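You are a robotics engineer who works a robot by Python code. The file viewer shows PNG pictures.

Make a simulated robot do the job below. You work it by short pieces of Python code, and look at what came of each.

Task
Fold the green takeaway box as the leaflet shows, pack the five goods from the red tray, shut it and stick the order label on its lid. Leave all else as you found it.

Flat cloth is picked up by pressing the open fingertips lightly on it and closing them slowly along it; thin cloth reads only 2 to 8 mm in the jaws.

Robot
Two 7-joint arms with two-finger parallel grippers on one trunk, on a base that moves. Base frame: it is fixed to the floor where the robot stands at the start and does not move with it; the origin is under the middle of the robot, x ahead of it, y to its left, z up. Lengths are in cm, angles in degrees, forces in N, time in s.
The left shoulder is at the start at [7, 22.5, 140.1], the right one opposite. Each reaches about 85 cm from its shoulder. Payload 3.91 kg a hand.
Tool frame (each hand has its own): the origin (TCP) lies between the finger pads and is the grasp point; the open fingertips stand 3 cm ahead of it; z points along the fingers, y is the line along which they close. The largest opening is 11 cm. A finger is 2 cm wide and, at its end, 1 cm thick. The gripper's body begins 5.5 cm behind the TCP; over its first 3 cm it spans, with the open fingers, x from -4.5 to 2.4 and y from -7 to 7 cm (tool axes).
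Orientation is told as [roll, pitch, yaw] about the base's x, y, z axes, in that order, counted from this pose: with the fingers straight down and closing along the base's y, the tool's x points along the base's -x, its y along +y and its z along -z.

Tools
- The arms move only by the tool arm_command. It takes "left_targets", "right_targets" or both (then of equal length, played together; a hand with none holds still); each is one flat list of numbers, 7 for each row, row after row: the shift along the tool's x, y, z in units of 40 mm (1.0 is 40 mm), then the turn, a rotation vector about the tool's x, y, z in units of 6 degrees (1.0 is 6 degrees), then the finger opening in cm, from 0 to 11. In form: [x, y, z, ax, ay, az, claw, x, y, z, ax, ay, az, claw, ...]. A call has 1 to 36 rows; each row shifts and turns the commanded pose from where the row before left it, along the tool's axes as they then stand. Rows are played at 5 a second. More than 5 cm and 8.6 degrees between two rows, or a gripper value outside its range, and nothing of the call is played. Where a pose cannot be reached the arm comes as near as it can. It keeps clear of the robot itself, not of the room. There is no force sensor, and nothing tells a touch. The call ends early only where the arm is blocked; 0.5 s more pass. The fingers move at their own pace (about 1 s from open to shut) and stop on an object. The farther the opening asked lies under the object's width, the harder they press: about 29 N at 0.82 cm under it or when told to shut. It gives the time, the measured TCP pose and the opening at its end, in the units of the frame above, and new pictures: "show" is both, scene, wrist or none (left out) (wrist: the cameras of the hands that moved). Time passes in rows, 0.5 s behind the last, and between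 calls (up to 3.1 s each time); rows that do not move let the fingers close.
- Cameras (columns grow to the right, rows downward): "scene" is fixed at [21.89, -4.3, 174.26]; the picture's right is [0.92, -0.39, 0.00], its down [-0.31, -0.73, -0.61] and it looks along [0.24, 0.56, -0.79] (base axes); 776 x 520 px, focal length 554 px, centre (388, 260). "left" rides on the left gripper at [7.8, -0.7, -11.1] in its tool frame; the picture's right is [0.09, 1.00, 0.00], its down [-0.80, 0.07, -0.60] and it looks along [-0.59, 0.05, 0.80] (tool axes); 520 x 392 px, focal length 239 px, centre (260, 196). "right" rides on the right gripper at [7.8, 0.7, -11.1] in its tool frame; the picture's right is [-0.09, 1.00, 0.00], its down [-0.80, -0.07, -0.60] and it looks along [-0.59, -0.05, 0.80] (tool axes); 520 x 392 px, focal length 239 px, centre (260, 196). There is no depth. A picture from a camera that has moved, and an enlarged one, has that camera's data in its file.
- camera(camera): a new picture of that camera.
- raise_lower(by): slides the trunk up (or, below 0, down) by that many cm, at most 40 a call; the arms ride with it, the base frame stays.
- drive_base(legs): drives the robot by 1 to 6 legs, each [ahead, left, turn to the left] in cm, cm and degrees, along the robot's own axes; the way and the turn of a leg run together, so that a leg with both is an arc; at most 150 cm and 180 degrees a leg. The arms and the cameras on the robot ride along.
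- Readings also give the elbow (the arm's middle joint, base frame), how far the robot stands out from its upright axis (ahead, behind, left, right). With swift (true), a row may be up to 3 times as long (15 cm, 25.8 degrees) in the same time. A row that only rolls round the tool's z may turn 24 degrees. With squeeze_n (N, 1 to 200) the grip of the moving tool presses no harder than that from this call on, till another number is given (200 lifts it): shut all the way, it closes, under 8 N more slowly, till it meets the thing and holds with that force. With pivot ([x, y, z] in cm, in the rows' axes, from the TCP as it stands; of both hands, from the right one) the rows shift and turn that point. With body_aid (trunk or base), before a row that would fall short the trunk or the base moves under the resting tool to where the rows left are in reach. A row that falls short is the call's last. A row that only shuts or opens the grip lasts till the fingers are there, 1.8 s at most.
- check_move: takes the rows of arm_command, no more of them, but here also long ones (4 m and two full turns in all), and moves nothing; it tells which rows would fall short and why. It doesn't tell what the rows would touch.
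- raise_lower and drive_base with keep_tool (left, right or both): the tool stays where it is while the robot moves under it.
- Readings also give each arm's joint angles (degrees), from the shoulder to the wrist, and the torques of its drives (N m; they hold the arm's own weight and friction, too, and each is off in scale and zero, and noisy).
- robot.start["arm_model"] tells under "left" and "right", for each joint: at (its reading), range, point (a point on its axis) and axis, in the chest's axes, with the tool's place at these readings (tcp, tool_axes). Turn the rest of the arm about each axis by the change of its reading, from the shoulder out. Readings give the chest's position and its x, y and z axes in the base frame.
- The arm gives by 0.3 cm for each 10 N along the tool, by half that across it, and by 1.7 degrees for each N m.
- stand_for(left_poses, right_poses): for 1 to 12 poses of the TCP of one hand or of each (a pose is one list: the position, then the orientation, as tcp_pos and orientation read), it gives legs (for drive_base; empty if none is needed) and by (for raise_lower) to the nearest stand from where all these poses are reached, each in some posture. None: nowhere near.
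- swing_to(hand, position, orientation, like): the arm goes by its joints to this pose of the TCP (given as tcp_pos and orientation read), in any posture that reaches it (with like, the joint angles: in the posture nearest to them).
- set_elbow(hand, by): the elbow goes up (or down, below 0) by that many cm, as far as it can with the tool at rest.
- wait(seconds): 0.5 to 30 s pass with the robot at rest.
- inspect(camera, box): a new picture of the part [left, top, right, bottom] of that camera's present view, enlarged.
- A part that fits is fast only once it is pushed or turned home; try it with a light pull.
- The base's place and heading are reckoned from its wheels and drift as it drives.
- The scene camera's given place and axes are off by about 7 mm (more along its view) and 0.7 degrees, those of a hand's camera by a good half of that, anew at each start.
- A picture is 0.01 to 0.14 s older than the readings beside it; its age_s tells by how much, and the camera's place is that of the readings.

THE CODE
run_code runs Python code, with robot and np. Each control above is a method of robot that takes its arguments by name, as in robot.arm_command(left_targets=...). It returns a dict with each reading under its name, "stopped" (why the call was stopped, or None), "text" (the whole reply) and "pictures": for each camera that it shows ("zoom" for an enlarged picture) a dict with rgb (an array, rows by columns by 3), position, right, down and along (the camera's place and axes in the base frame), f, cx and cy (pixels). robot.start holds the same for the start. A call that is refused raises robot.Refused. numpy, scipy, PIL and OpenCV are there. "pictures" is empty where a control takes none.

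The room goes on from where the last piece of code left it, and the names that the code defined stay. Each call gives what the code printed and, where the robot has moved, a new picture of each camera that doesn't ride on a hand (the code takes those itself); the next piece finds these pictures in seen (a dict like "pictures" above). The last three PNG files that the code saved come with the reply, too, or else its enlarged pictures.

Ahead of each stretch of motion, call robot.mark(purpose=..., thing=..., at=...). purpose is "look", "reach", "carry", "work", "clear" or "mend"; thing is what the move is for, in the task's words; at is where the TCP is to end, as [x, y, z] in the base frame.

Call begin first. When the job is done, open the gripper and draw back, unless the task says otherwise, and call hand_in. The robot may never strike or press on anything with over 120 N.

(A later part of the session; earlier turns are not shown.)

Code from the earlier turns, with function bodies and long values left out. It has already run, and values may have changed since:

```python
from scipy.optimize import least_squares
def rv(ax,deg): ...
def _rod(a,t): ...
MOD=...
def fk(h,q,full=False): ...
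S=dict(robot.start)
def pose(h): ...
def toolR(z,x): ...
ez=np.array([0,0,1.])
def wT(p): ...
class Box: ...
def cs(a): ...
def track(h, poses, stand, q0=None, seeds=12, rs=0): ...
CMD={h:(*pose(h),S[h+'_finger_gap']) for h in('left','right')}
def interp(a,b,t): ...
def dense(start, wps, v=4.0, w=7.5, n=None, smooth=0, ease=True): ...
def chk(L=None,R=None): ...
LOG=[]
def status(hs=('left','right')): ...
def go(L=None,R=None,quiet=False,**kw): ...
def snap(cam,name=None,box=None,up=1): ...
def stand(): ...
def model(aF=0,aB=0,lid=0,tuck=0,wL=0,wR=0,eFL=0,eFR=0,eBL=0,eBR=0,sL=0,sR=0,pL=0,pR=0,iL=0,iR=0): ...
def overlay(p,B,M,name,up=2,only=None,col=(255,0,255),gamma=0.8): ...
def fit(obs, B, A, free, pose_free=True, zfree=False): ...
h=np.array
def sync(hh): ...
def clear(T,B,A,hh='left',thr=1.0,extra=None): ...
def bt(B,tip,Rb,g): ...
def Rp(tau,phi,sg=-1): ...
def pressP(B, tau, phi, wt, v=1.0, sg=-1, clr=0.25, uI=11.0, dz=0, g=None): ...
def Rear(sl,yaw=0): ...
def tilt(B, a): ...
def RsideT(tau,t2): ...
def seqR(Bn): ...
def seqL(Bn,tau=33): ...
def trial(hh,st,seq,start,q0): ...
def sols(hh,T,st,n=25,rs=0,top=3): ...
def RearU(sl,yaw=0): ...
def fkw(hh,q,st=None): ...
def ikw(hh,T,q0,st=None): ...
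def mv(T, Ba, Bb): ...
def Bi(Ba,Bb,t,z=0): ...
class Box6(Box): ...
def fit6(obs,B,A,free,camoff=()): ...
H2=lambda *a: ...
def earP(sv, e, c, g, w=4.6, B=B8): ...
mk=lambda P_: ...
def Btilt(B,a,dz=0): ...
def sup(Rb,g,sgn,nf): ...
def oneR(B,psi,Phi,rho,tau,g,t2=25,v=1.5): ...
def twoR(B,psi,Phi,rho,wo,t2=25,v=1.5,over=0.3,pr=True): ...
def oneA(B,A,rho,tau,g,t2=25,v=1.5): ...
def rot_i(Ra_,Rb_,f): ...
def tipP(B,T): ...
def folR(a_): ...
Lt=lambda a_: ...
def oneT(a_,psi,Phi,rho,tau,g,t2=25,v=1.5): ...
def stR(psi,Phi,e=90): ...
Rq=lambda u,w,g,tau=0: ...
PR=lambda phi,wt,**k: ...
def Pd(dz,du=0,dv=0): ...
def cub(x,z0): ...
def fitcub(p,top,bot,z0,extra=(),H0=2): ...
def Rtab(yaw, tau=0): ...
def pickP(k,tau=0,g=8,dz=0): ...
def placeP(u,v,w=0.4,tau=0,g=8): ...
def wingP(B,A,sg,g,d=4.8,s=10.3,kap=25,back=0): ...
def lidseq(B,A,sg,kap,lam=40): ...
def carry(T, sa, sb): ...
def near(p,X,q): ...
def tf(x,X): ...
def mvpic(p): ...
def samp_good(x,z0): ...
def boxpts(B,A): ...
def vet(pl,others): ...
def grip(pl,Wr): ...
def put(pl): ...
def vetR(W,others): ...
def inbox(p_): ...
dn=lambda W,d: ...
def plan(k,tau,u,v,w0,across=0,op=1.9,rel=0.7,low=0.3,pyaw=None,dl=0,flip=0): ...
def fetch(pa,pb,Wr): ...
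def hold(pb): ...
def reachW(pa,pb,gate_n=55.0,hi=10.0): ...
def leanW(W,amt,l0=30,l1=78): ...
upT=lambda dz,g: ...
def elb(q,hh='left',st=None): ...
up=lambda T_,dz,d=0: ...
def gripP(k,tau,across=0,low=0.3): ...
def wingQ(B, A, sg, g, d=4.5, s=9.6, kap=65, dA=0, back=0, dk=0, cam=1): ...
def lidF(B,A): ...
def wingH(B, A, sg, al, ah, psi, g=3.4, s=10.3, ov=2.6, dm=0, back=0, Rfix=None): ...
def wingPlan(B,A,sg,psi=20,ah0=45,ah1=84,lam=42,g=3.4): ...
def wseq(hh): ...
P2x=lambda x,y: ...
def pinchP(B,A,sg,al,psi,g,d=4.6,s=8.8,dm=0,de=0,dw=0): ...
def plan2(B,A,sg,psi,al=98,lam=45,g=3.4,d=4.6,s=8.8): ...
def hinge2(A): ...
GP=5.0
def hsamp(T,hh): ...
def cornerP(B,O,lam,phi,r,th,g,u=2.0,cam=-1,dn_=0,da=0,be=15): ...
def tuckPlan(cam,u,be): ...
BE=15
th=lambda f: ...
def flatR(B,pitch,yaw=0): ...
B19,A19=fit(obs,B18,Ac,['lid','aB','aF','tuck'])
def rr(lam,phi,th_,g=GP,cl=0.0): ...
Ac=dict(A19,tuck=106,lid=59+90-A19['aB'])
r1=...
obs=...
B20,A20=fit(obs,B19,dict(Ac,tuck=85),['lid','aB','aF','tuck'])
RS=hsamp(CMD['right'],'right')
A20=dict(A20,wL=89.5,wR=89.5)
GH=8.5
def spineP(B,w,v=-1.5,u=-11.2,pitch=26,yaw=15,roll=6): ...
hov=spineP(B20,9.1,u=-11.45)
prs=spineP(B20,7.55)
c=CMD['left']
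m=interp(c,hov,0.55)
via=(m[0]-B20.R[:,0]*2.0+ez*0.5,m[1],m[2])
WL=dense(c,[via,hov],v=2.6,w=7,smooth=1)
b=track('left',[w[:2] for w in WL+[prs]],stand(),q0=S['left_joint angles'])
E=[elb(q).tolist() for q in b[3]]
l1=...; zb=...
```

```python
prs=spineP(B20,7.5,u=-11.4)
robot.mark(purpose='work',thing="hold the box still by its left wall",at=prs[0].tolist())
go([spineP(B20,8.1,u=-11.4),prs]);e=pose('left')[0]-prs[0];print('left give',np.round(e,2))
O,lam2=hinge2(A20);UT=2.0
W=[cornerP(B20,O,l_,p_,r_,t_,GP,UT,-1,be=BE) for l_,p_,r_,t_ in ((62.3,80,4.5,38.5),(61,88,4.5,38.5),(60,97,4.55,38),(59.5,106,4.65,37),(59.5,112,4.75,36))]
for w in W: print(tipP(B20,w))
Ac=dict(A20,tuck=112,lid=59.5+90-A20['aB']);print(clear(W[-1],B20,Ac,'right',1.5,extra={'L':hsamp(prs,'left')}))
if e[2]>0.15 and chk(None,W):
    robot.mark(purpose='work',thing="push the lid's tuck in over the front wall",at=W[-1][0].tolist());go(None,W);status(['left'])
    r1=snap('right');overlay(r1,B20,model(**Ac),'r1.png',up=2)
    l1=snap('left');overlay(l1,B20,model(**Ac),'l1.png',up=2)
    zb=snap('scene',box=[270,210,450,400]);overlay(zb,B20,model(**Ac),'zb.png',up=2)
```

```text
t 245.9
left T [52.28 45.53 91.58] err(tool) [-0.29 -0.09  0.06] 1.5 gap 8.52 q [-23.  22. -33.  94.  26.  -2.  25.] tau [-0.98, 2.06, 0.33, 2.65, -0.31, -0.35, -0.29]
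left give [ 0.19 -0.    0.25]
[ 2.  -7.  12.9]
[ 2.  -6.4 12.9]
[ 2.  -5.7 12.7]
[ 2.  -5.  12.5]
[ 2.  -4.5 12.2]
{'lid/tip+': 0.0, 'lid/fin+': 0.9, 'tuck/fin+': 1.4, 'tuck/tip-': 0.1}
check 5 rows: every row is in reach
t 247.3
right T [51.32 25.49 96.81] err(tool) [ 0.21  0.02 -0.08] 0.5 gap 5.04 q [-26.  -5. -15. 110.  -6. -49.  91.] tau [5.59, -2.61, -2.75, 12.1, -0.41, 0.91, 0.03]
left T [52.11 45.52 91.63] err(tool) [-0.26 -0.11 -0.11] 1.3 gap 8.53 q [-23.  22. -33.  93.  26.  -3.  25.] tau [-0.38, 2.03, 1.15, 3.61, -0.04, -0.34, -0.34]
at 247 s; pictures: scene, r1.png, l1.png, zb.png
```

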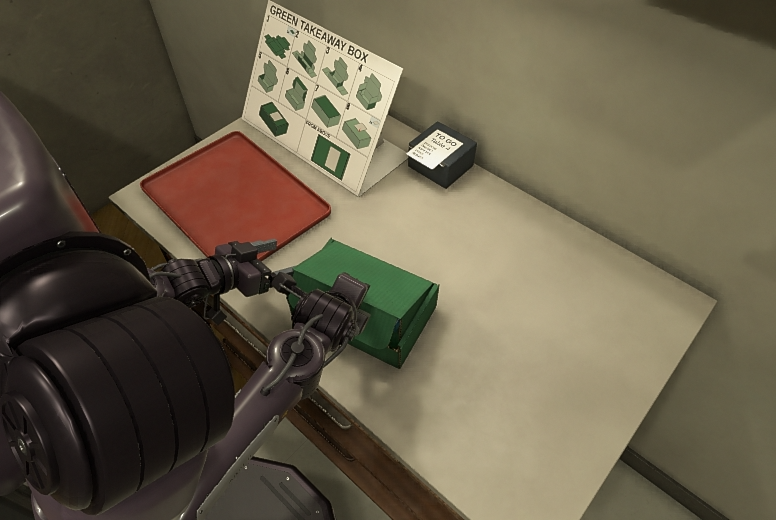

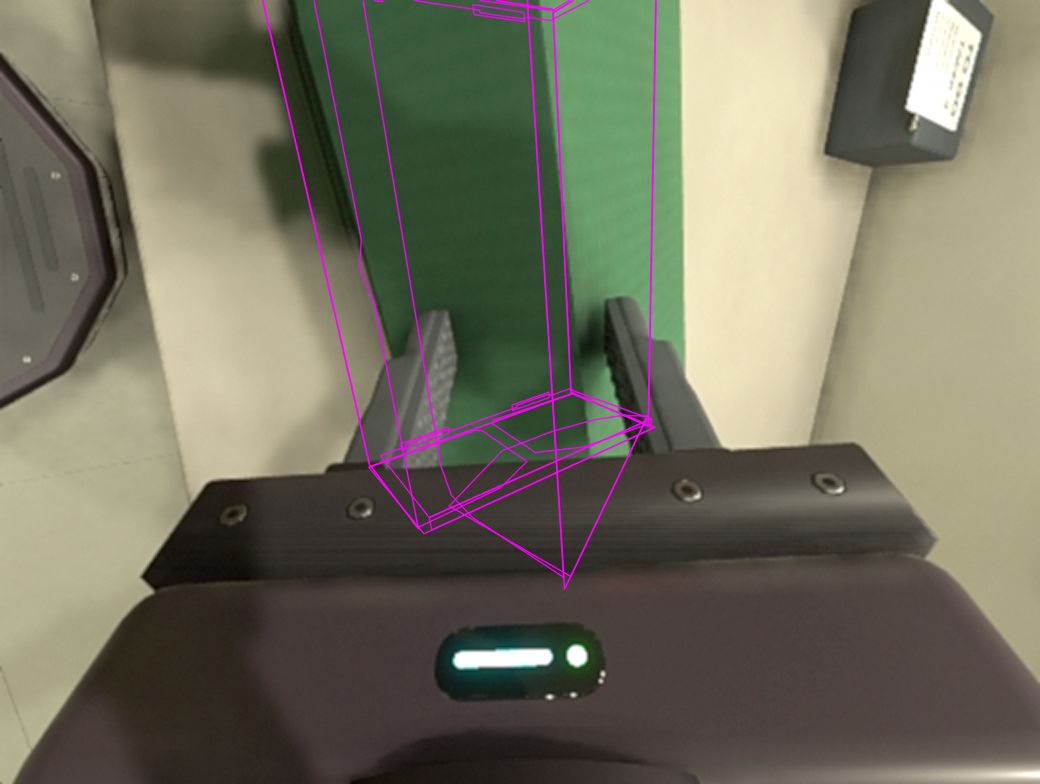

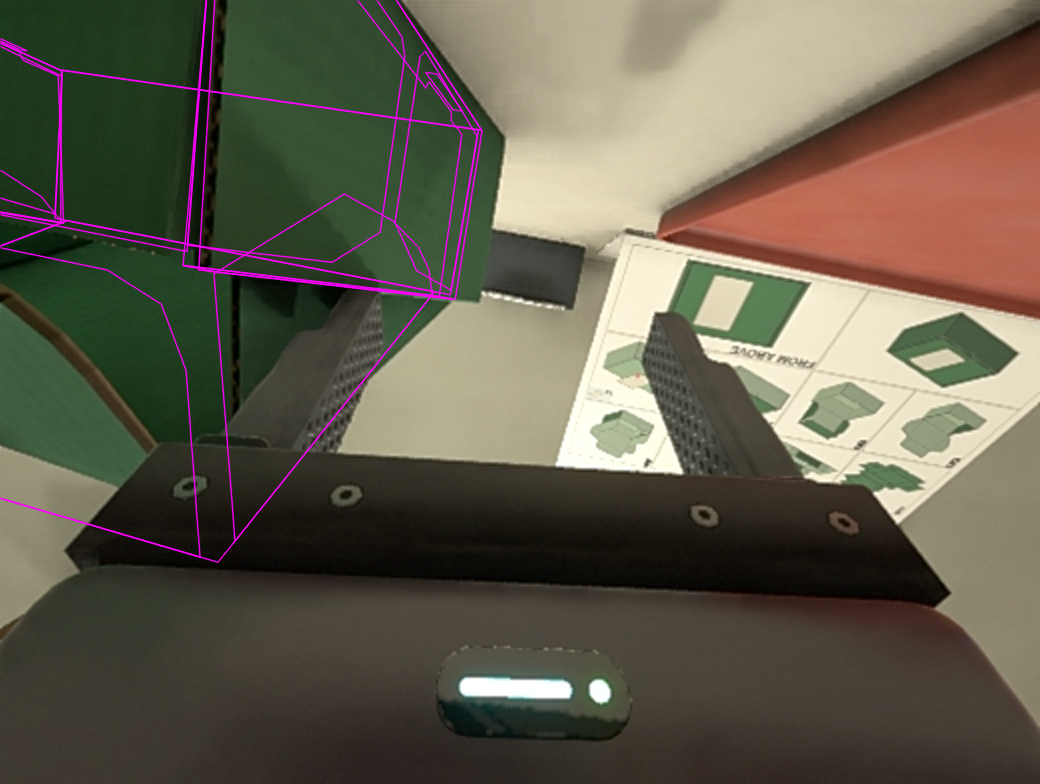

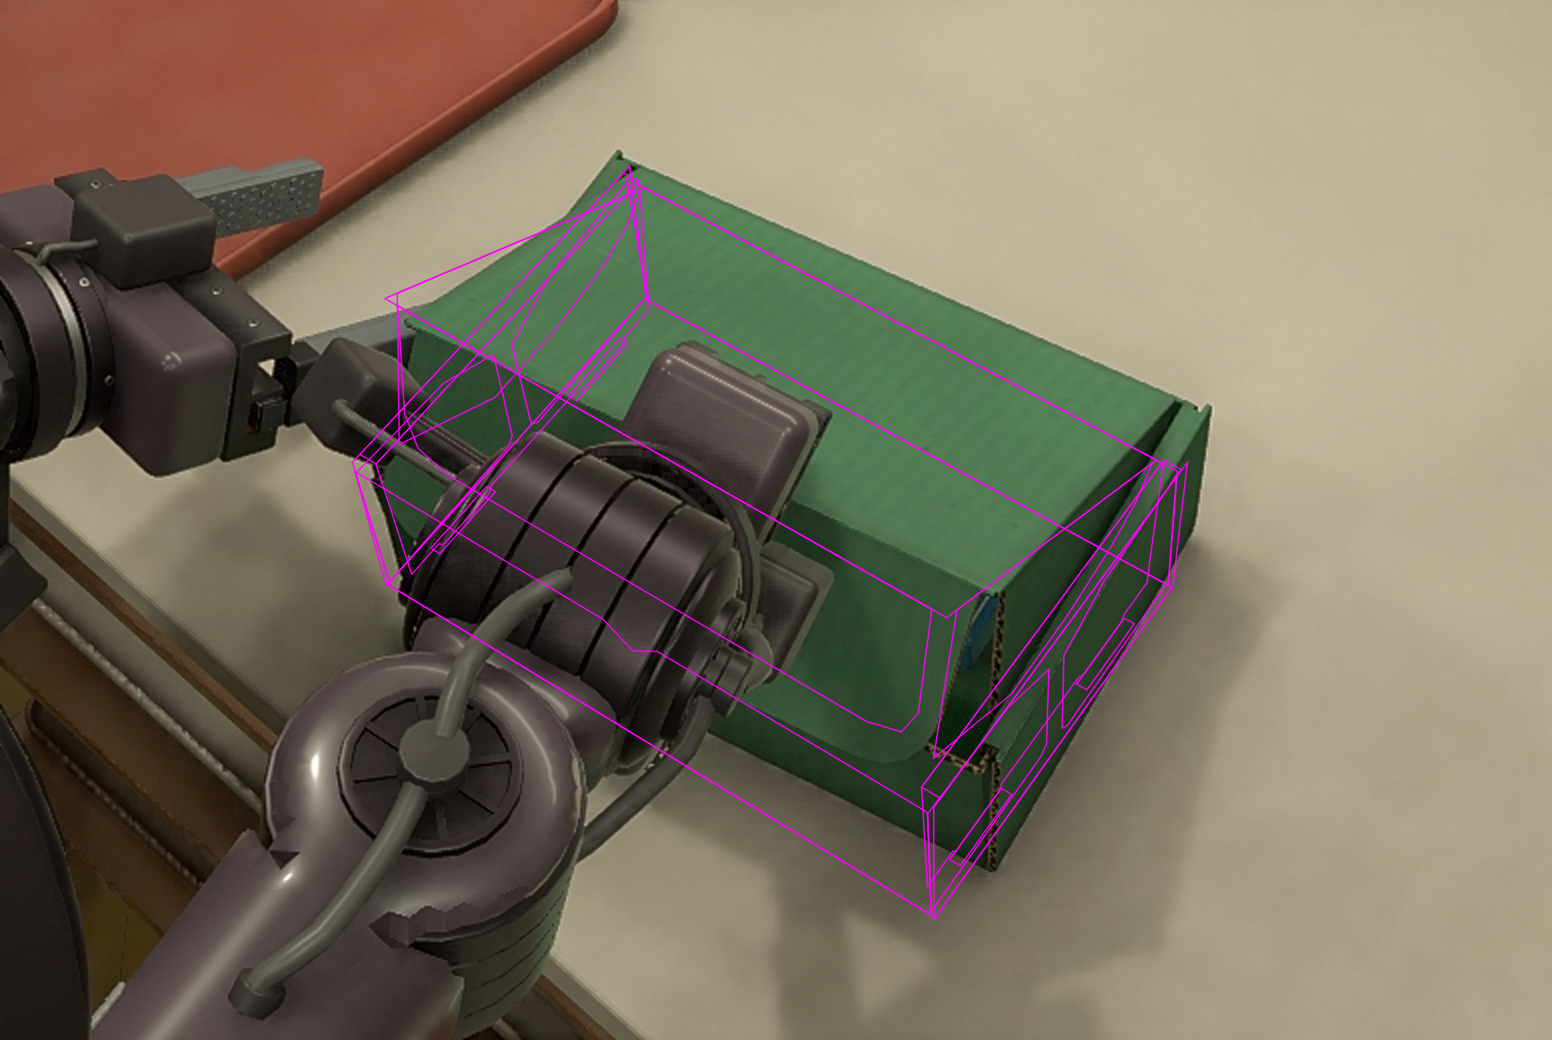

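```python
obs=[(zb,'lid',(-10.73,30.28,-0.15),P2x(405,324)),(zb,'lid',(10.73,30.28,-0.15),P2x(998,595)),(zb,'base',(11.8,7.75,0),P2x(1195,527)),(zb,'base',(11.8,-7.75,0),P2x(995,871)),
(zb,'outerR',(19.6,7.7,-0.15),P2x(1211,406)),(zb,'outerL',(-19.6,7.7,-0.15),P2x(618,152)),(zb,'front',(11.6,-15.2,0),P2x(986,770)),(zb,'tuck',(9.7,36.75,0),P2x(895,758)),(zb,'lid',(10.73,15.33,-0.15),P2x(1178,400))]
B21,A21=fit(obs,B20,dict(A20,tuck=78,lid=65),['lid','aB','aF','tuck'])
print(hinge2(A21),tipP(B21,CMD['right']),tipP(B21,CMD['left']));print(np.round(model(**A21)['tuck'],1)[[0,4]])
overlay(zb,B21,model(**A21),'zb.png',up=2)
# gravity model of the right arm from all readings, to see how hard the tuck pushes
import re,ast
def rows_log(hh):
    out=[]
    for t in LOG:
        d={}
        for l in t.split('\n'):
            if ':' in l:
                k,v=l.split(':',1)
                if k in(hh+'_joint angles',hh+'_joint torques','clock'): d[k]=ast.literal_eval(v.strip())
        if len(d)==3: out.append((d['clock'],h(d[hh+'_joint angles']),h(d[hh+'_joint torques'])))
    return out
def Yg(hh,q):
    p,R_,P_,A_=fk(hh,q,True);m=MOD[hh];Rs=[];Rc=np.eye(3)
    for i in range(7): Rc=Rc@_rod(m['ax'][i],np.radians(q[i]-m['at'][i]));Rs.append(Rc)
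    Y=np.zeros((7,28))
    for k in range(7):
        for j in range(k+1):
            Y[j,4*k]=np.cross(A_[j],P_[k]-P_[j])[2]/100
            for a in range(3): Y[j,4*k+1+a]=np.cross(A_[j],Rs[k][:,a])[2]/10
    J=np.cross(A_,(p+3*R_[:,2])-P_)/100
    return Y,J
D=rows_log('right');D=[d for i,d in enumerate(D) if i==0 or np.abs(d[1]-D[i-1][1]).max()>1];print(len(D))
Ys=[Yg('right',d[1]) for d in D];wt=1/h([1,1,.8,.7,.2,.2,.08])
def rs_(x): return np.r_[np.concatenate([((Y@x[:28])*(1+x[35:42])+x[28:35]-d[2])*wt for (Y,J),d in zip(Ys,D)]),x[35:42]/0.05,x[:28]/100]
s_=least_squares(rs_,np.zeros(42),loss='cauchy');x=s_.x
Rc=rv(ez,stand()[2])
for (Y,J),d in list(zip(Ys,D))[-10:]:
    r_=d[2]-((Y@x[:28])*(1+x[35:42])+x[28:35]);F=np.linalg.lstsq(J*wt[:,None],r_*wt,rcond=None)[0];print(d[0],np.round(r_,1),'force on box (u,v,w)',np.round(B21.R.T@Rc@F,1))
```

```text
T [58.61 29.16 82.12] ang-TA -76.45 {'lid': 61.4, 'aB': 92.5, 'aF': 86.4, 'tuck': 74.0} res cm [-0.01 -0.07 -0.03 -0.03 -0.03  0.05 -0.01  0.06 -0.02 -0.08  0.03 -0.07  0.04  0.02  0.1   0.48 -0.05 -0.03]
(array([7.32, 7.67]), np.float64(63.86388999493255)) [ 1.4 -6.1 12.2] [-16.6   0.1   7.9]
[[-10.2  -6.1  14.3]
 [  8.4 -10.8   9. ]]
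36
157.1 [-0.2 -0.4 -0.1  0.1 -0.1 -0.1  0. ] force on box (u,v,w) [-0.5 -0.1 -0.5]
220.1 [ 0.4  0.5  0.   0.1  0.  -0.   0. ] force on box (u,v,w) [ 0.3 -0.4  0.4]
223.4 [-0.5 -0.1 -0.8  0.2 -0.5 -0.   0. ] force on box (u,v,w) [-1.7 -0.4 -0.5]
225.5 [-0.5  0.7  0.8  0.3  0.  -0.1  0.1] force on box (u,v,w) [ 0.3 -0.2 -0.1]
228.7 [-0.8 -0.4 -0.   0.9 -0.1  0.2 -0. ] force on box (u,v,w) [-1.1 -0.6  1.3]
231.8 [-0.5  0.   1.  -0.2 -0.  -0.6  0. ] force on box (u,v,w) [ 1.7  0.6 -1.9]
236.9 [ 0.6  0.5  0.6  0.3 -0.  -0.  -0. ] force on box (u,v,w) [ 0.9 -0.9  1. ]
239.3 [-2.3  0.4  1.5 -2.5  0.2 -0.4  0. ] force on box (u,v,w) [ 0.2  2.  -5.9]
242.9 [-0.1 -0.6  0.5 -1.2 -0.   0.   0. ] force on box (u,v,w) [-0.7  3.1 -3.8]
247.3 [ 0.6 -0.1  0.2 -0.6 -0.1  0.2 -0.1] force on box (u,v,w) [-0.9  3.2 -2.6]
at 247 s; pictures: zb.png
```

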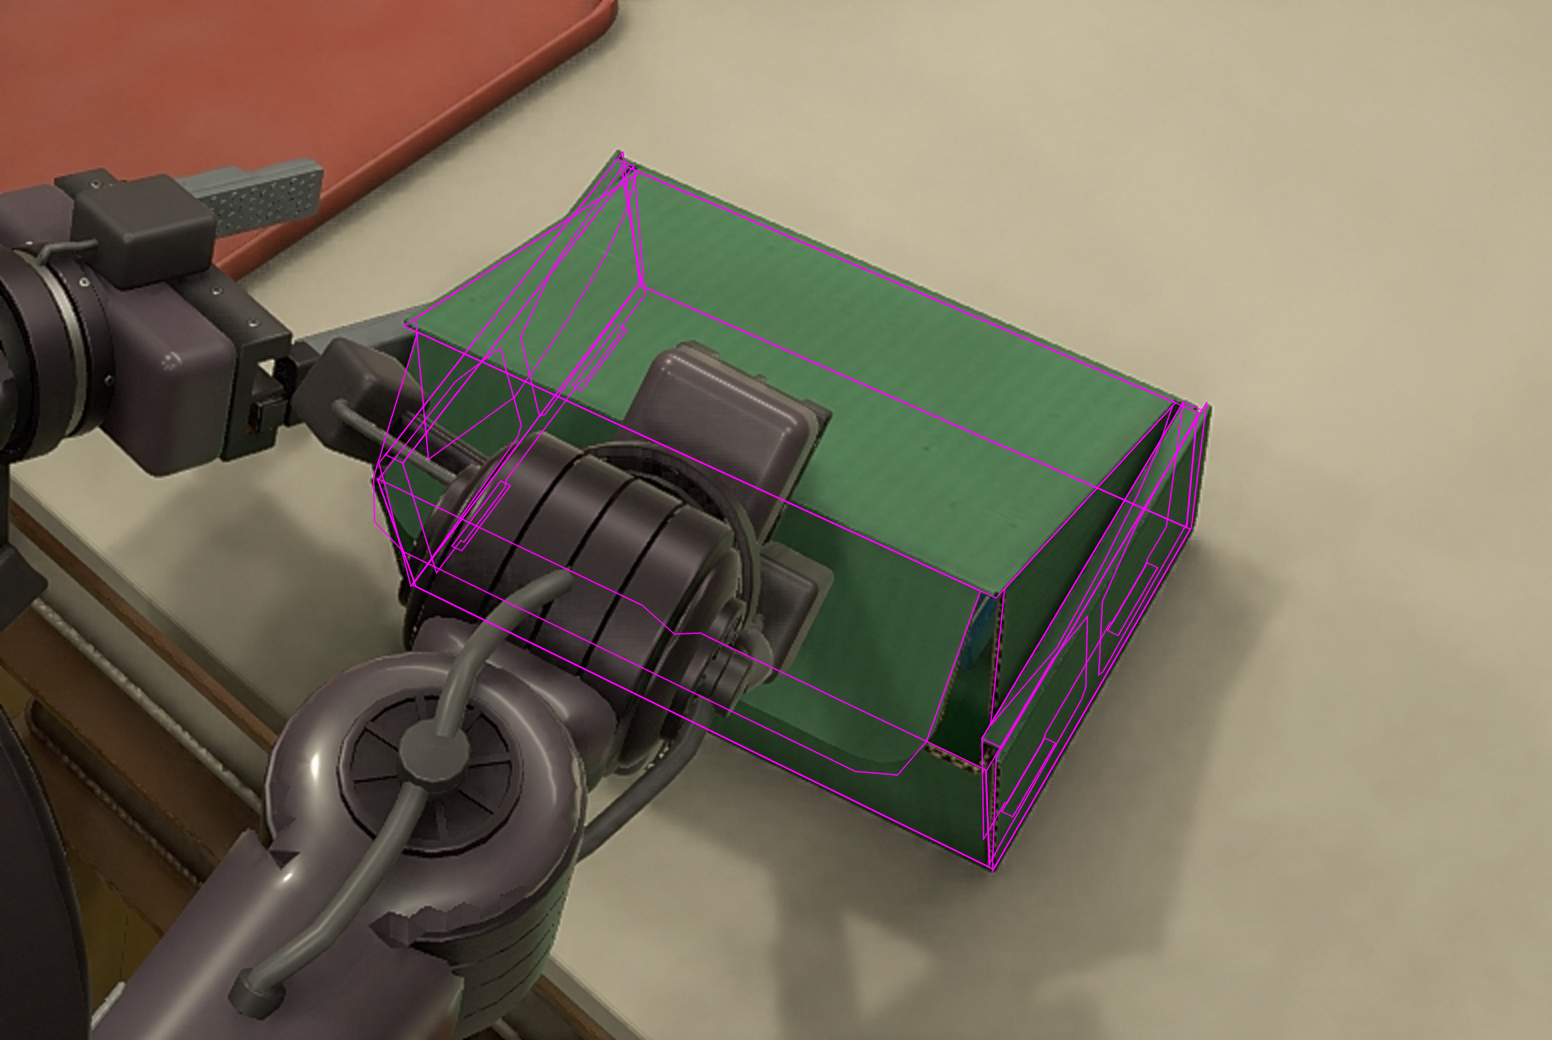

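```python
A21=dict(A21,tuck=79,wL=89.5,wR=89.5);O,lam3=hinge2(A21)
def stopP(B,v,w,u=-1.0,tau=0,g=9.5):
    Rb=toolR(-ez,h([0,-1.,0]))@rv([0,1,0],-tau);return bt(B,h([u,v,w])-Rb[:,0]*1.0,Rb,g)
hovL=stopP(B21,9.6,7.0,tau=3);conL=stopP(B21,7.95,5.3,tau=0)
c=CMD['left'];Rc_=B21.R.T
w1=(c[0]+ez*1.5-B21.R[:,0]*1.2,c[1],8.5)
m=interp(c,hovL,0.45);w2=bt(B21,[-19,9.0,14],Rc_@m[1],9.5)
m=interp(c,hovL,0.85);w3=bt(B21,[-7,12.0,13],Rc_@m[1],9.5)
WL=dense(c,[w1,w2,w3,hovL],v=4,w=7.5,smooth=2)
UT=1.2
WR=[cornerP(B21,O,l_,p_,r_,36,GP,UT,-1,be=BE,dn_=d_) for l_,p_,r_,d_ in ((63,74,4.9,0),(61,66,5.0,0),(58.5,57,5.1,0),(56.5,50,5.2,0),(56,48,5.3,0.4))]
print([tipP(B21,w).tolist() for w in [CMD['right']]+WR])
Ao=dict(A21,lid=56+90-A21['aB'],tuck=50);RS=hsamp(WR[-1],'right')
for w in WL+[conL]:
    cl=clear(w,B21,Ao,'left',1.5,extra={'R':RS})
    if cl: print(tipP(B21,w),cl)
Oc=h([7.75,7.68]);ent=cornerP(B21,Oc,60,112,4.75,36,GP,UT,-1,be=BE);e2=cornerP(B21,Oc,70,104,3.7,30,GP,UT,-1,be=BE)
for e_ in(ent,e2): print(clear(conL,B21,dict(A21,tuck=110),'left',2.5,extra={'R':hsamp(e_,'right')}))
b=track('left',[w[:2] for w in WL+[conL]],stand(),q0=S['left_joint angles']);print(round(b[1],2),[(np.round(q).astype(int).tolist(),elb(q).tolist()) for q in b[3][::2]])
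print(len(WL));chk(WL+[conL],WR)
```

```text
[[1.4, -6.1, 12.2], [1.2, -7.6, 12.6], [1.2, -7.9, 13.7], [1.2, -7.4, 15.6], [1.2, -7.5, 16.8], [1.2, -7.7, 17.5]]
[-17.6   0.6   9.4] {'outerL/tip-': 1.3, 'spineL/tip-': 1.3}
[-1.   8.9  5.3] {'back/tip+': 0.4, 'back/fin+': 0.4, 'back/tip-': 0.4, 'back/fin-': 0.4, 'lid/tip+': 0.5, 'lid/fin+': 0.4, 'lid/tip-': 0.5, 'lid/fin-': 0.4}
{'back/tip+': 0.4, 'back/fin+': 0.4, 'back/tip-': 0.4, 'back/fin-': 0.4, 'lid/tip+': 0.5, 'lid/fin+': 0.4, 'lid/tip-': 0.5, 'lid/fin-': 0.4, 'R/cam': 1.3}
{'back/tip+': 0.4, 'back/fin+': 0.4, 'back/tip-': 0.4, 'back/fin-': 0.4, 'lid/tip+': 0.5, 'lid/fin+': 0.4, 'lid/tip-': 0.5, 'lid/fin-': 0.4, 'R/cam': 2.0}
0.0 [([-21, 29, -37, 98, 29, -10, 29], [10.0, 66.0, 119.0]), ([-14, 32, -31, 105, 15, -35, 37], [13.0, 67.0, 119.0]), ([-3, 25, -24, 102, -8, -56, 48], [18.0, 64.0, 117.0]), ([11, 10, -20, 88, -21, -73, 52], [25.0, 57.0, 115.0]), ([25, -1, -21, 65, -22, -79, 54], [32.0, 51.0, 118.0]), ([36, -8, -24, 41, -21, -74, 57], [37.0, 47.0, 121.0])]
11
check 12 rows: every row is in reach
at 247 s; pictures: scene
```

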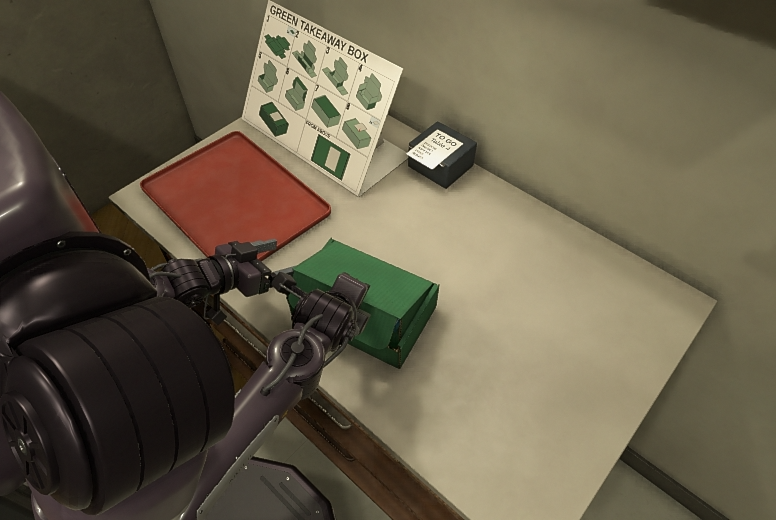

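```python
WR2=dense(CMD['right'],[interp(WR[0],WR[1],0.5),WR[-1]],n=5,smooth=1)
WL2=[CMD['left']]+WL
if chk(WL2,WR2):
    robot.mark(purpose='mend',thing="back wall of the box, to stop it sliding while the tuck goes in",at=conL[0].tolist());go(WL2,WR2);print(np.round(wT(h(S['left_elbow']))))
    r1=snap('right');overlay(r1,B21,model(**Ao),'r1.png',up=2)
    l1=snap('left');overlay(l1,B21,model(**Ao),'l1.png',up=2)
    zb=snap('scene',box=[270,210,450,400]);overlay(zb,B21,model(**Ao),'zb.png',up=2)
```

```text
check 12 rows: every row is in reach
t 251.1
left T [68.67 32.58 92.5 ] err(tool) [-0.16 -0.03 -0.33] 0.2 gap 9.44 q [ 32. -10. -21.  46.  -5. -76.  41.] tau [11.18, -6.53, 1.17, 6.03, -0.12, -0.05, -0.07]
right T [ 49.77  25.13 101.99] err(tool) [ 0.15 -0.1  -0.08] 0.3 gap 5.01 q [-30.  -6. -13. 120. -16. -58.  92.] tau [3.9, -2.23, -2.13, 13.08, -0.32, 0.69, 0.1]
[ 35.  46. 120.]
at 251 s; pictures: scene, r1.png, l1.png, zb.png
```

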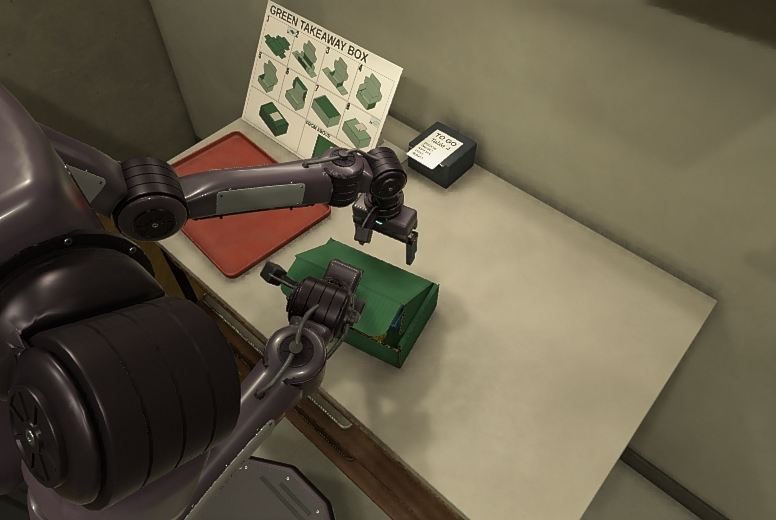

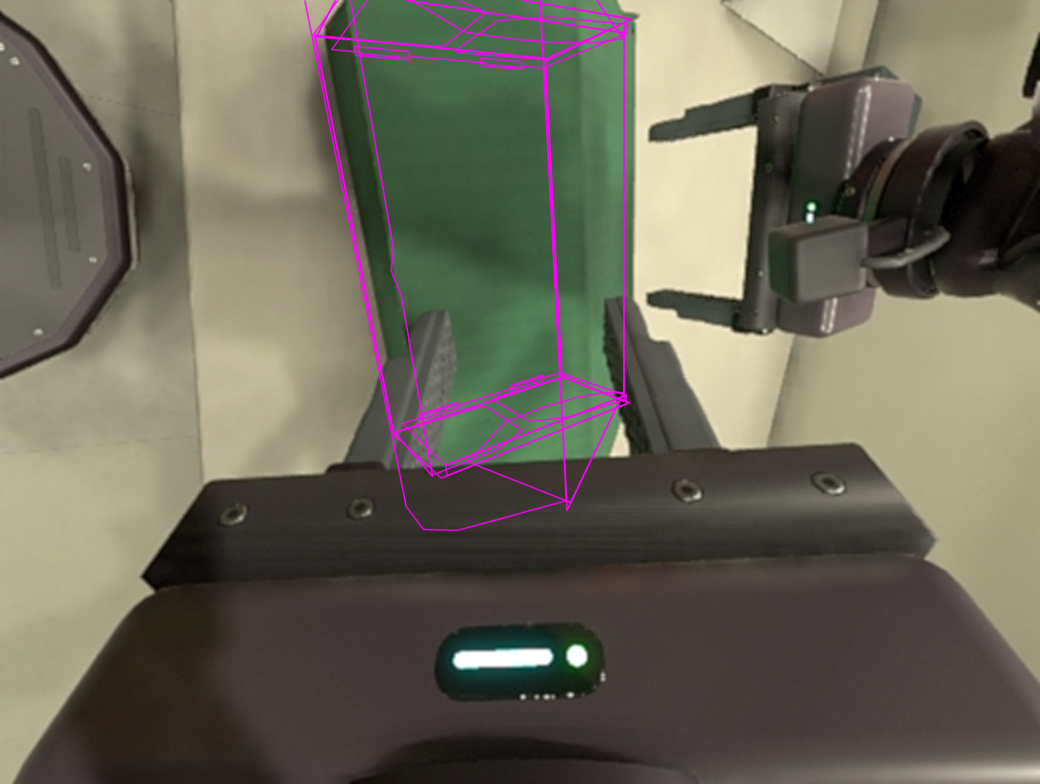

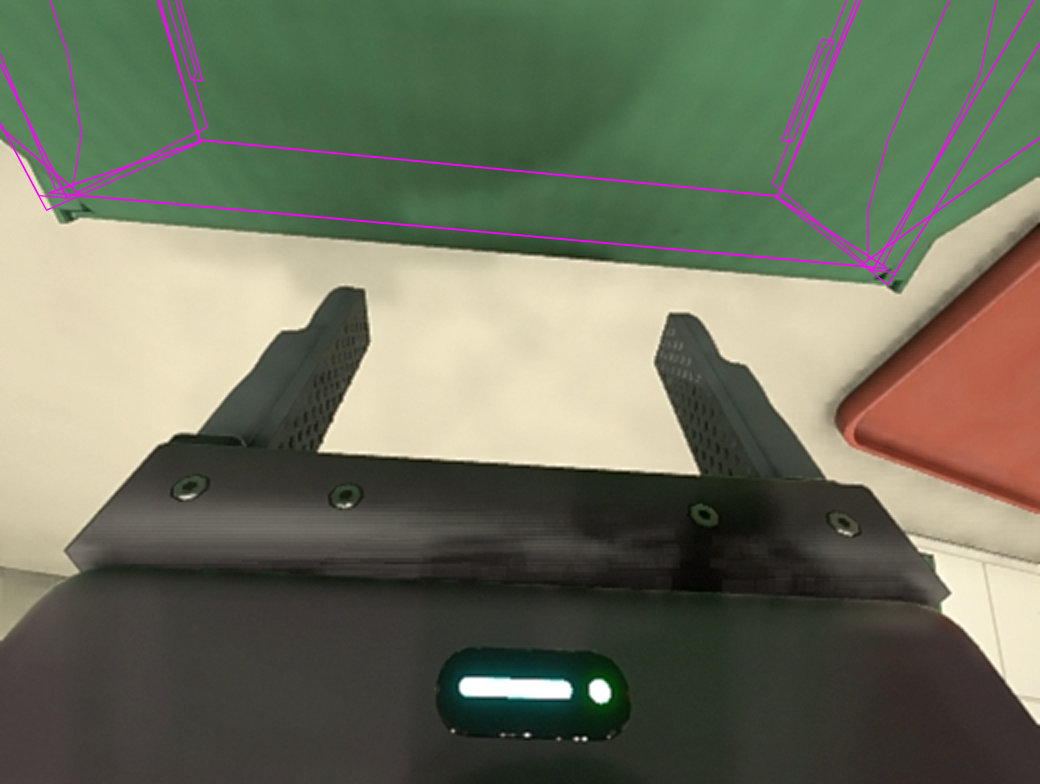

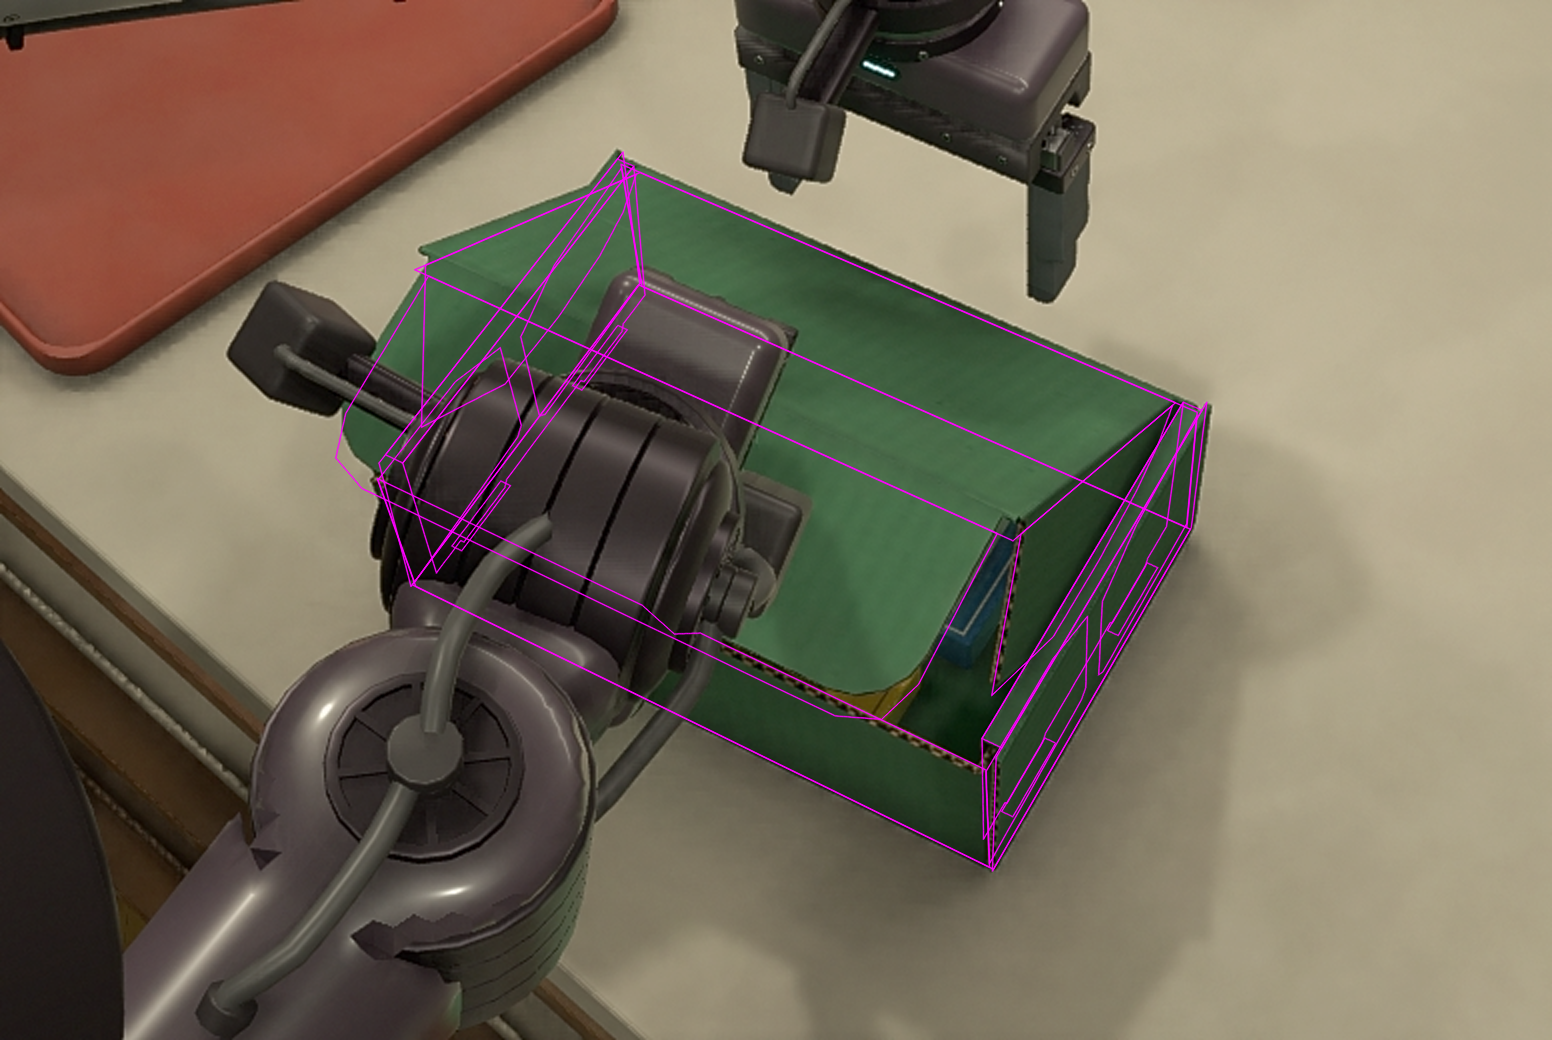

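```python
conL=stopP(B21,8.0,5.0,tau=0);Oc=h([7.8,7.68]);UT=1.2
WL=dense(CMD['left'],[conL],n=2,ease=False)
WR=[CMD['right']]+[cornerP(B21,O+(Oc-O)*f,l_,p_,r_,t_,GP,UT,-1,be=BE) for f,l_,p_,r_,t_ in ((0,53.5,54,5.2,36),(0.5,54,66,5.1,37),(1,54.5,79,4.95,38),(1,55,92,4.85,39),(1,56,103,4.85,39),(1,57,110,4.95,39),(1,58,113,4.95,38))]
print([tipP(B21,w).tolist() for w in WR])
B22=Box(B21.c+0.4*B21.R[:,1],B21.ang);Ac=dict(A21,tuck=113,aB=92,lid=56);print(clear(WR[-1],B22,Ac,'right',1.5,extra={'L':hsamp(conL,'left')}))
if chk(WL,WR):
    robot.mark(purpose='work',thing="push the lid's tuck in over the front wall",at=WR[-1][0].tolist());go(WL,WR)
    r1=snap('right');overlay(r1,B22,model(**Ac),'r1.png',up=2)
    l1=snap('left');overlay(l1,B22,model(**Ac),'l1.png',up=2)
    zb=snap('scene',box=[270,210,450,400]);overlay(zb,B22,model(**Ac),'zb.png',up=2)
```

```text
[[1.2, -7.7, 17.5], [1.2, -7.0, 17.4], [1.2, -6.4, 16.3], [1.2, -6.2, 14.8], [1.2, -5.4, 14.0], [1.2, -4.7, 13.3], [1.2, -4.2, 12.8], [1.2, -4.0, 12.4]]
{'lid/tip+': -0.0, 'lid/fin+': 0.7, 'tuck/tip+': 1.3, 'tuck/fin+': 1.2, 'tuck/tip-': 0.0, 'L/fin+': 0.9}
check 8 rows: every row is in reach
t 253.2
left T [67.19 32.18 90.27] err(tool) [-0.05 -0.08 -0.15] 0.3 gap 9.44 q [ 32. -11. -19.  42.  -5. -75.  41.] tau [10.62, -8.29, 0.56, 5.24, -0.31, -0.33, -0.08]
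right T [53.36 26.08 97.03] err(tool) [ 0.25  0.05 -0.13] 0.3 gap 5.03 q [-22.  -6. -12. 107. -15. -50.  91.] tau [7.69, -3.06, -1.5, 12.5, -0.19, 1.11, 0.08]
at 253 s; pictures: scene, r1.png, l1.png, zb.png
```

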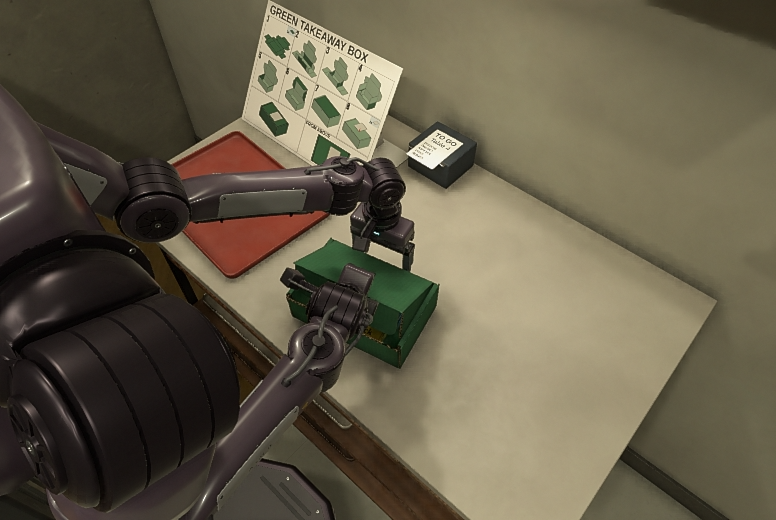

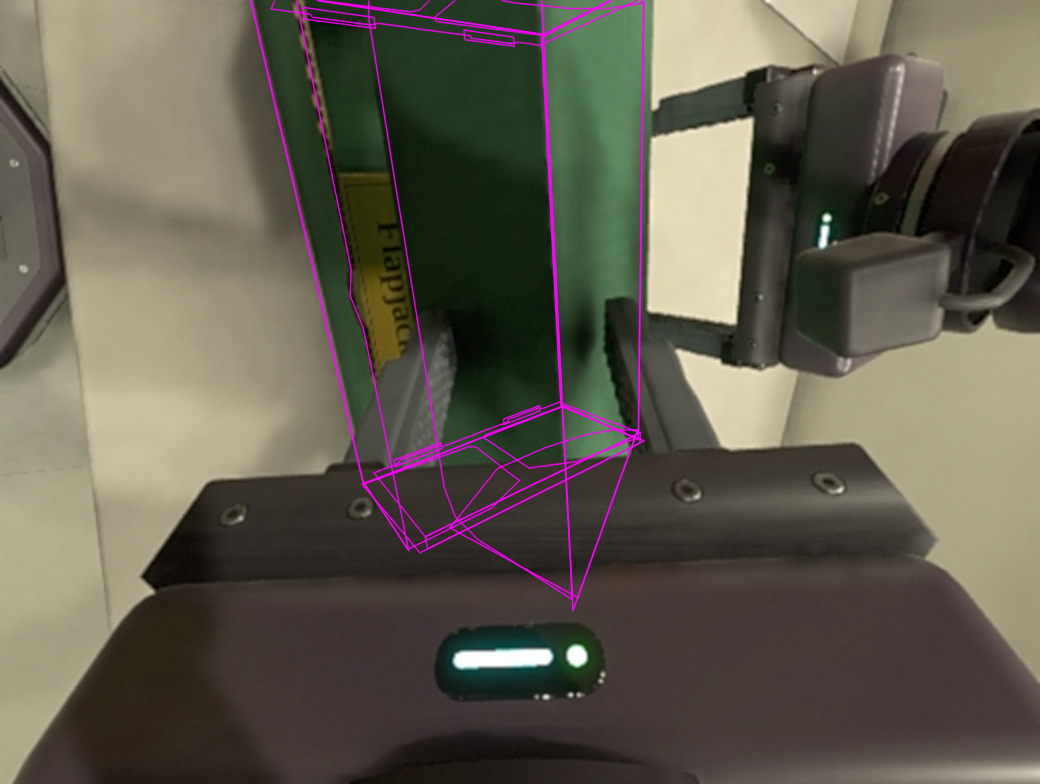

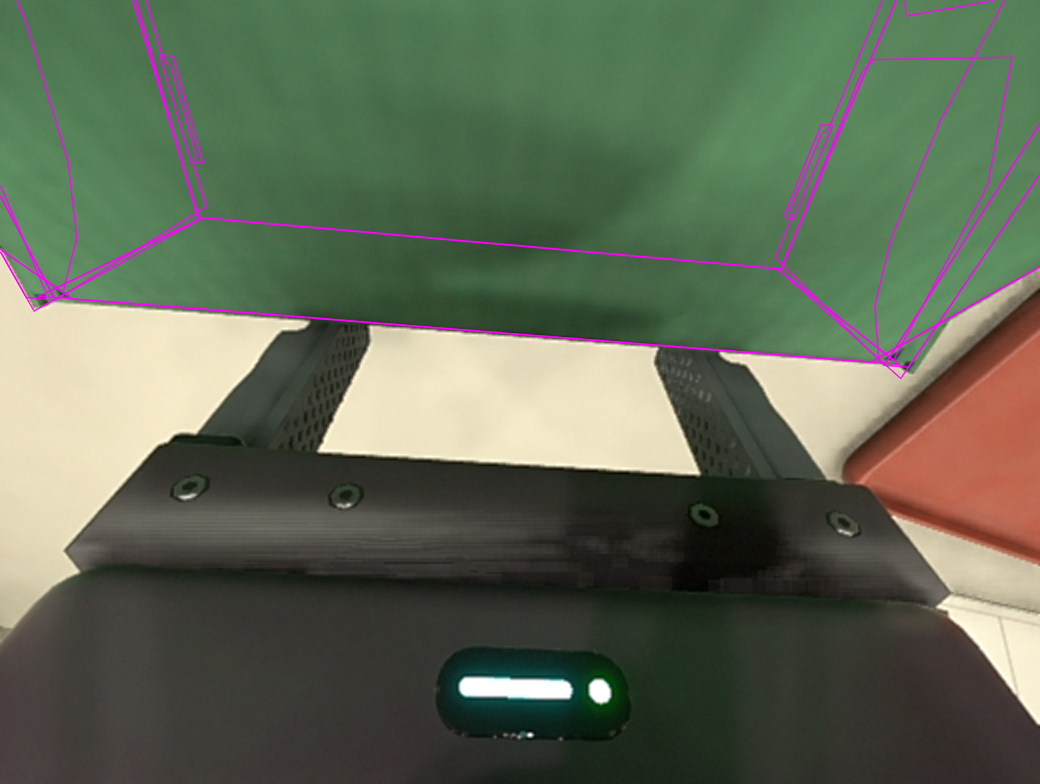

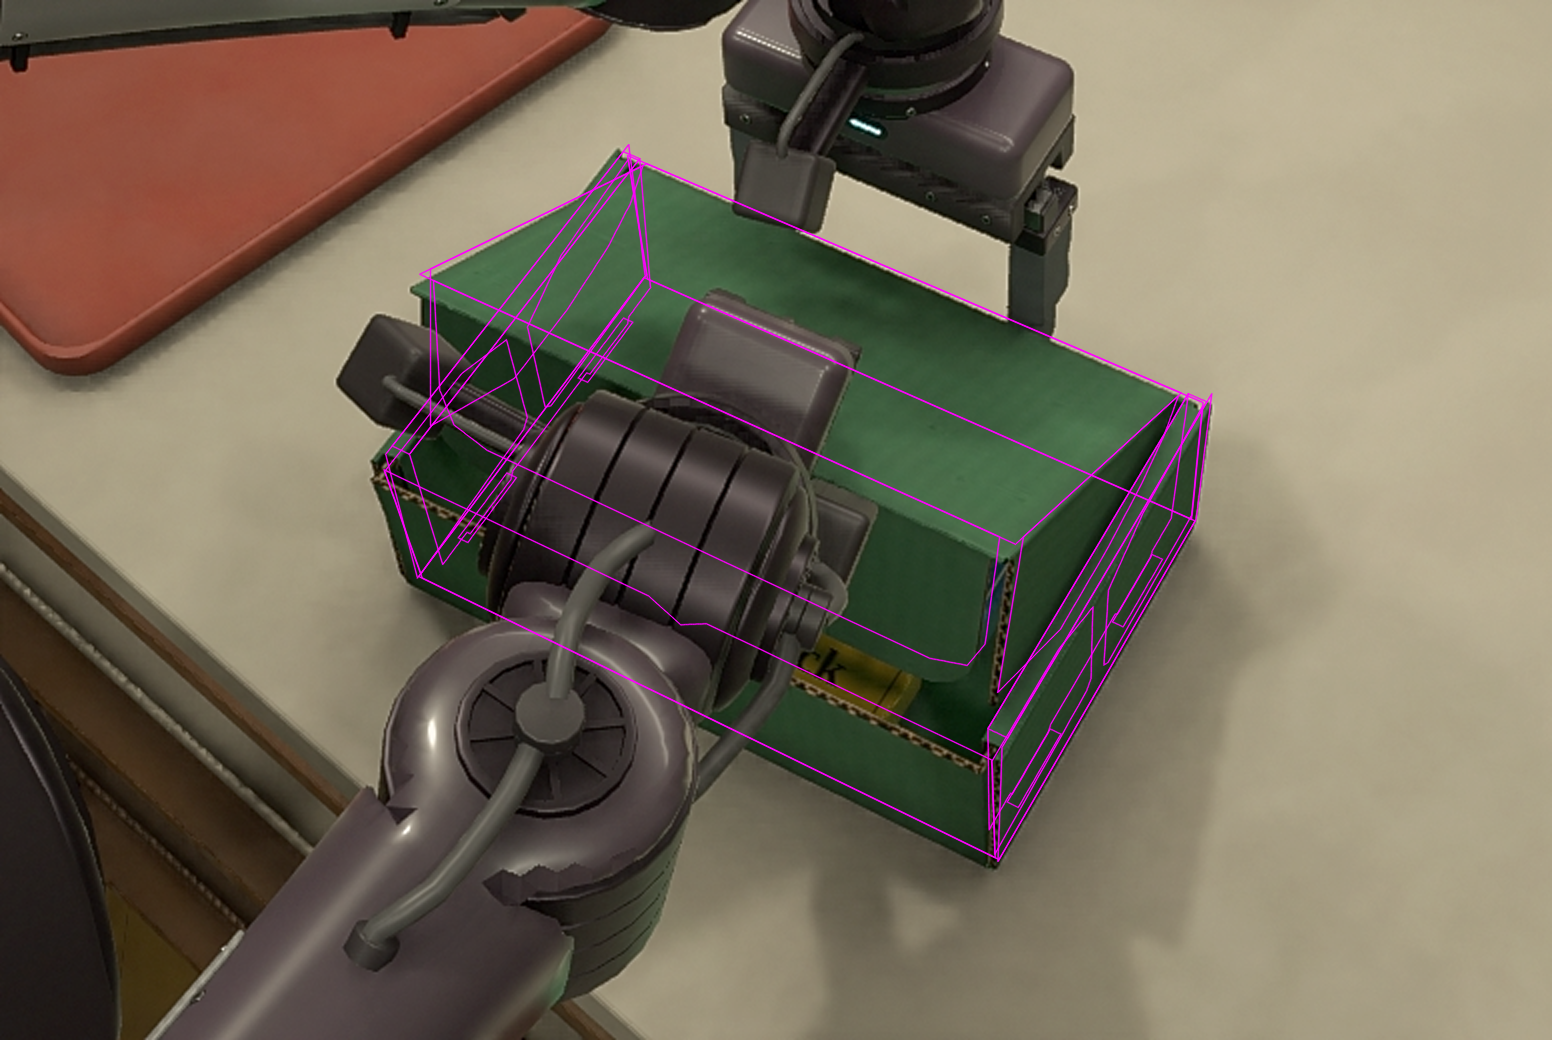

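```python
Of=h([7.55,7.68])
def lidP(B,O,lam,sA,th,g=GP,u=1.2,cam=-1,be=15,up_=0):
    d=lambda a:h([0,-np.sin(np.radians(a)),np.cos(np.radians(a))]);nn=lambda a:h([0,np.cos(np.radians(a)),np.sin(np.radians(a))])
    A_=h([u,*O])+sA*d(lam)+(0.15+up_)*nn(lam);a=d(th);b=nn(th);cb,sb=cs(be);U=h([1.,0,0])
    return bt(B,A_-b*g/2+a*0.85*sb,toolR(-(a*cb+U*sb),cam*(U*cb-a*sb)),g)
WR=[cornerP(B21,Of,l_,p_,rr(l_,p_,t_),t_,GP,UT,-1,be=BE) for l_,p_,t_ in ((61,112,37),(65,108,34.5),(68.5,104,31.5),(71,101,29))]
print([tipP(B21,w).tolist() for w in [CMD['right']]+WR])
B22=Box(B21.c+0.1*B21.R[:,1],B21.ang);Ac=dict(A21,tuck=101,aB=92,lid=69);print(clear(WR[-1],B22,Ac,'right',1.5,extra={'L':hsamp(conL,'left')}))
if chk(None,WR):
    robot.mark(purpose='work',thing="shut the box's lid, feeding the tuck inside the front wall",at=WR[-1][0].tolist());go(None,WR)
    r1=snap('right');overlay(r1,B22,model(**Ac),'r1.png',up=2)
    zb=snap('scene',box=[270,210,450,400]);overlay(zb,B22,model(**Ac),'zb.png',up=2)
```

```text
[[1.2, -4.0, 12.4], [1.2, -4.4, 12.0], [1.2, -4.7, 11.3], [1.2, -5.0, 10.8], [1.2, -5.2, 10.4]]
{'front/tip-': 0.8, 'lid/tip+': 0.0, 'lid/fin+': 1.5, 'tuck/tip-': -0.0, 'tuck/fin-': 1.3}
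check 4 rows: every row is in reach
t 254.3
right T [52.81 25.97 95.44] err(tool) [ 0.29  0.35 -0.18] 0.6 gap 5.08 q [-19.  -8. -10. 104. -16. -58.  93.] tau [5.81, -2.95, -1.45, 11.06, -0.2, 0.17, 0.17]
at 254 s; pictures: scene, r1.png, zb.png
```

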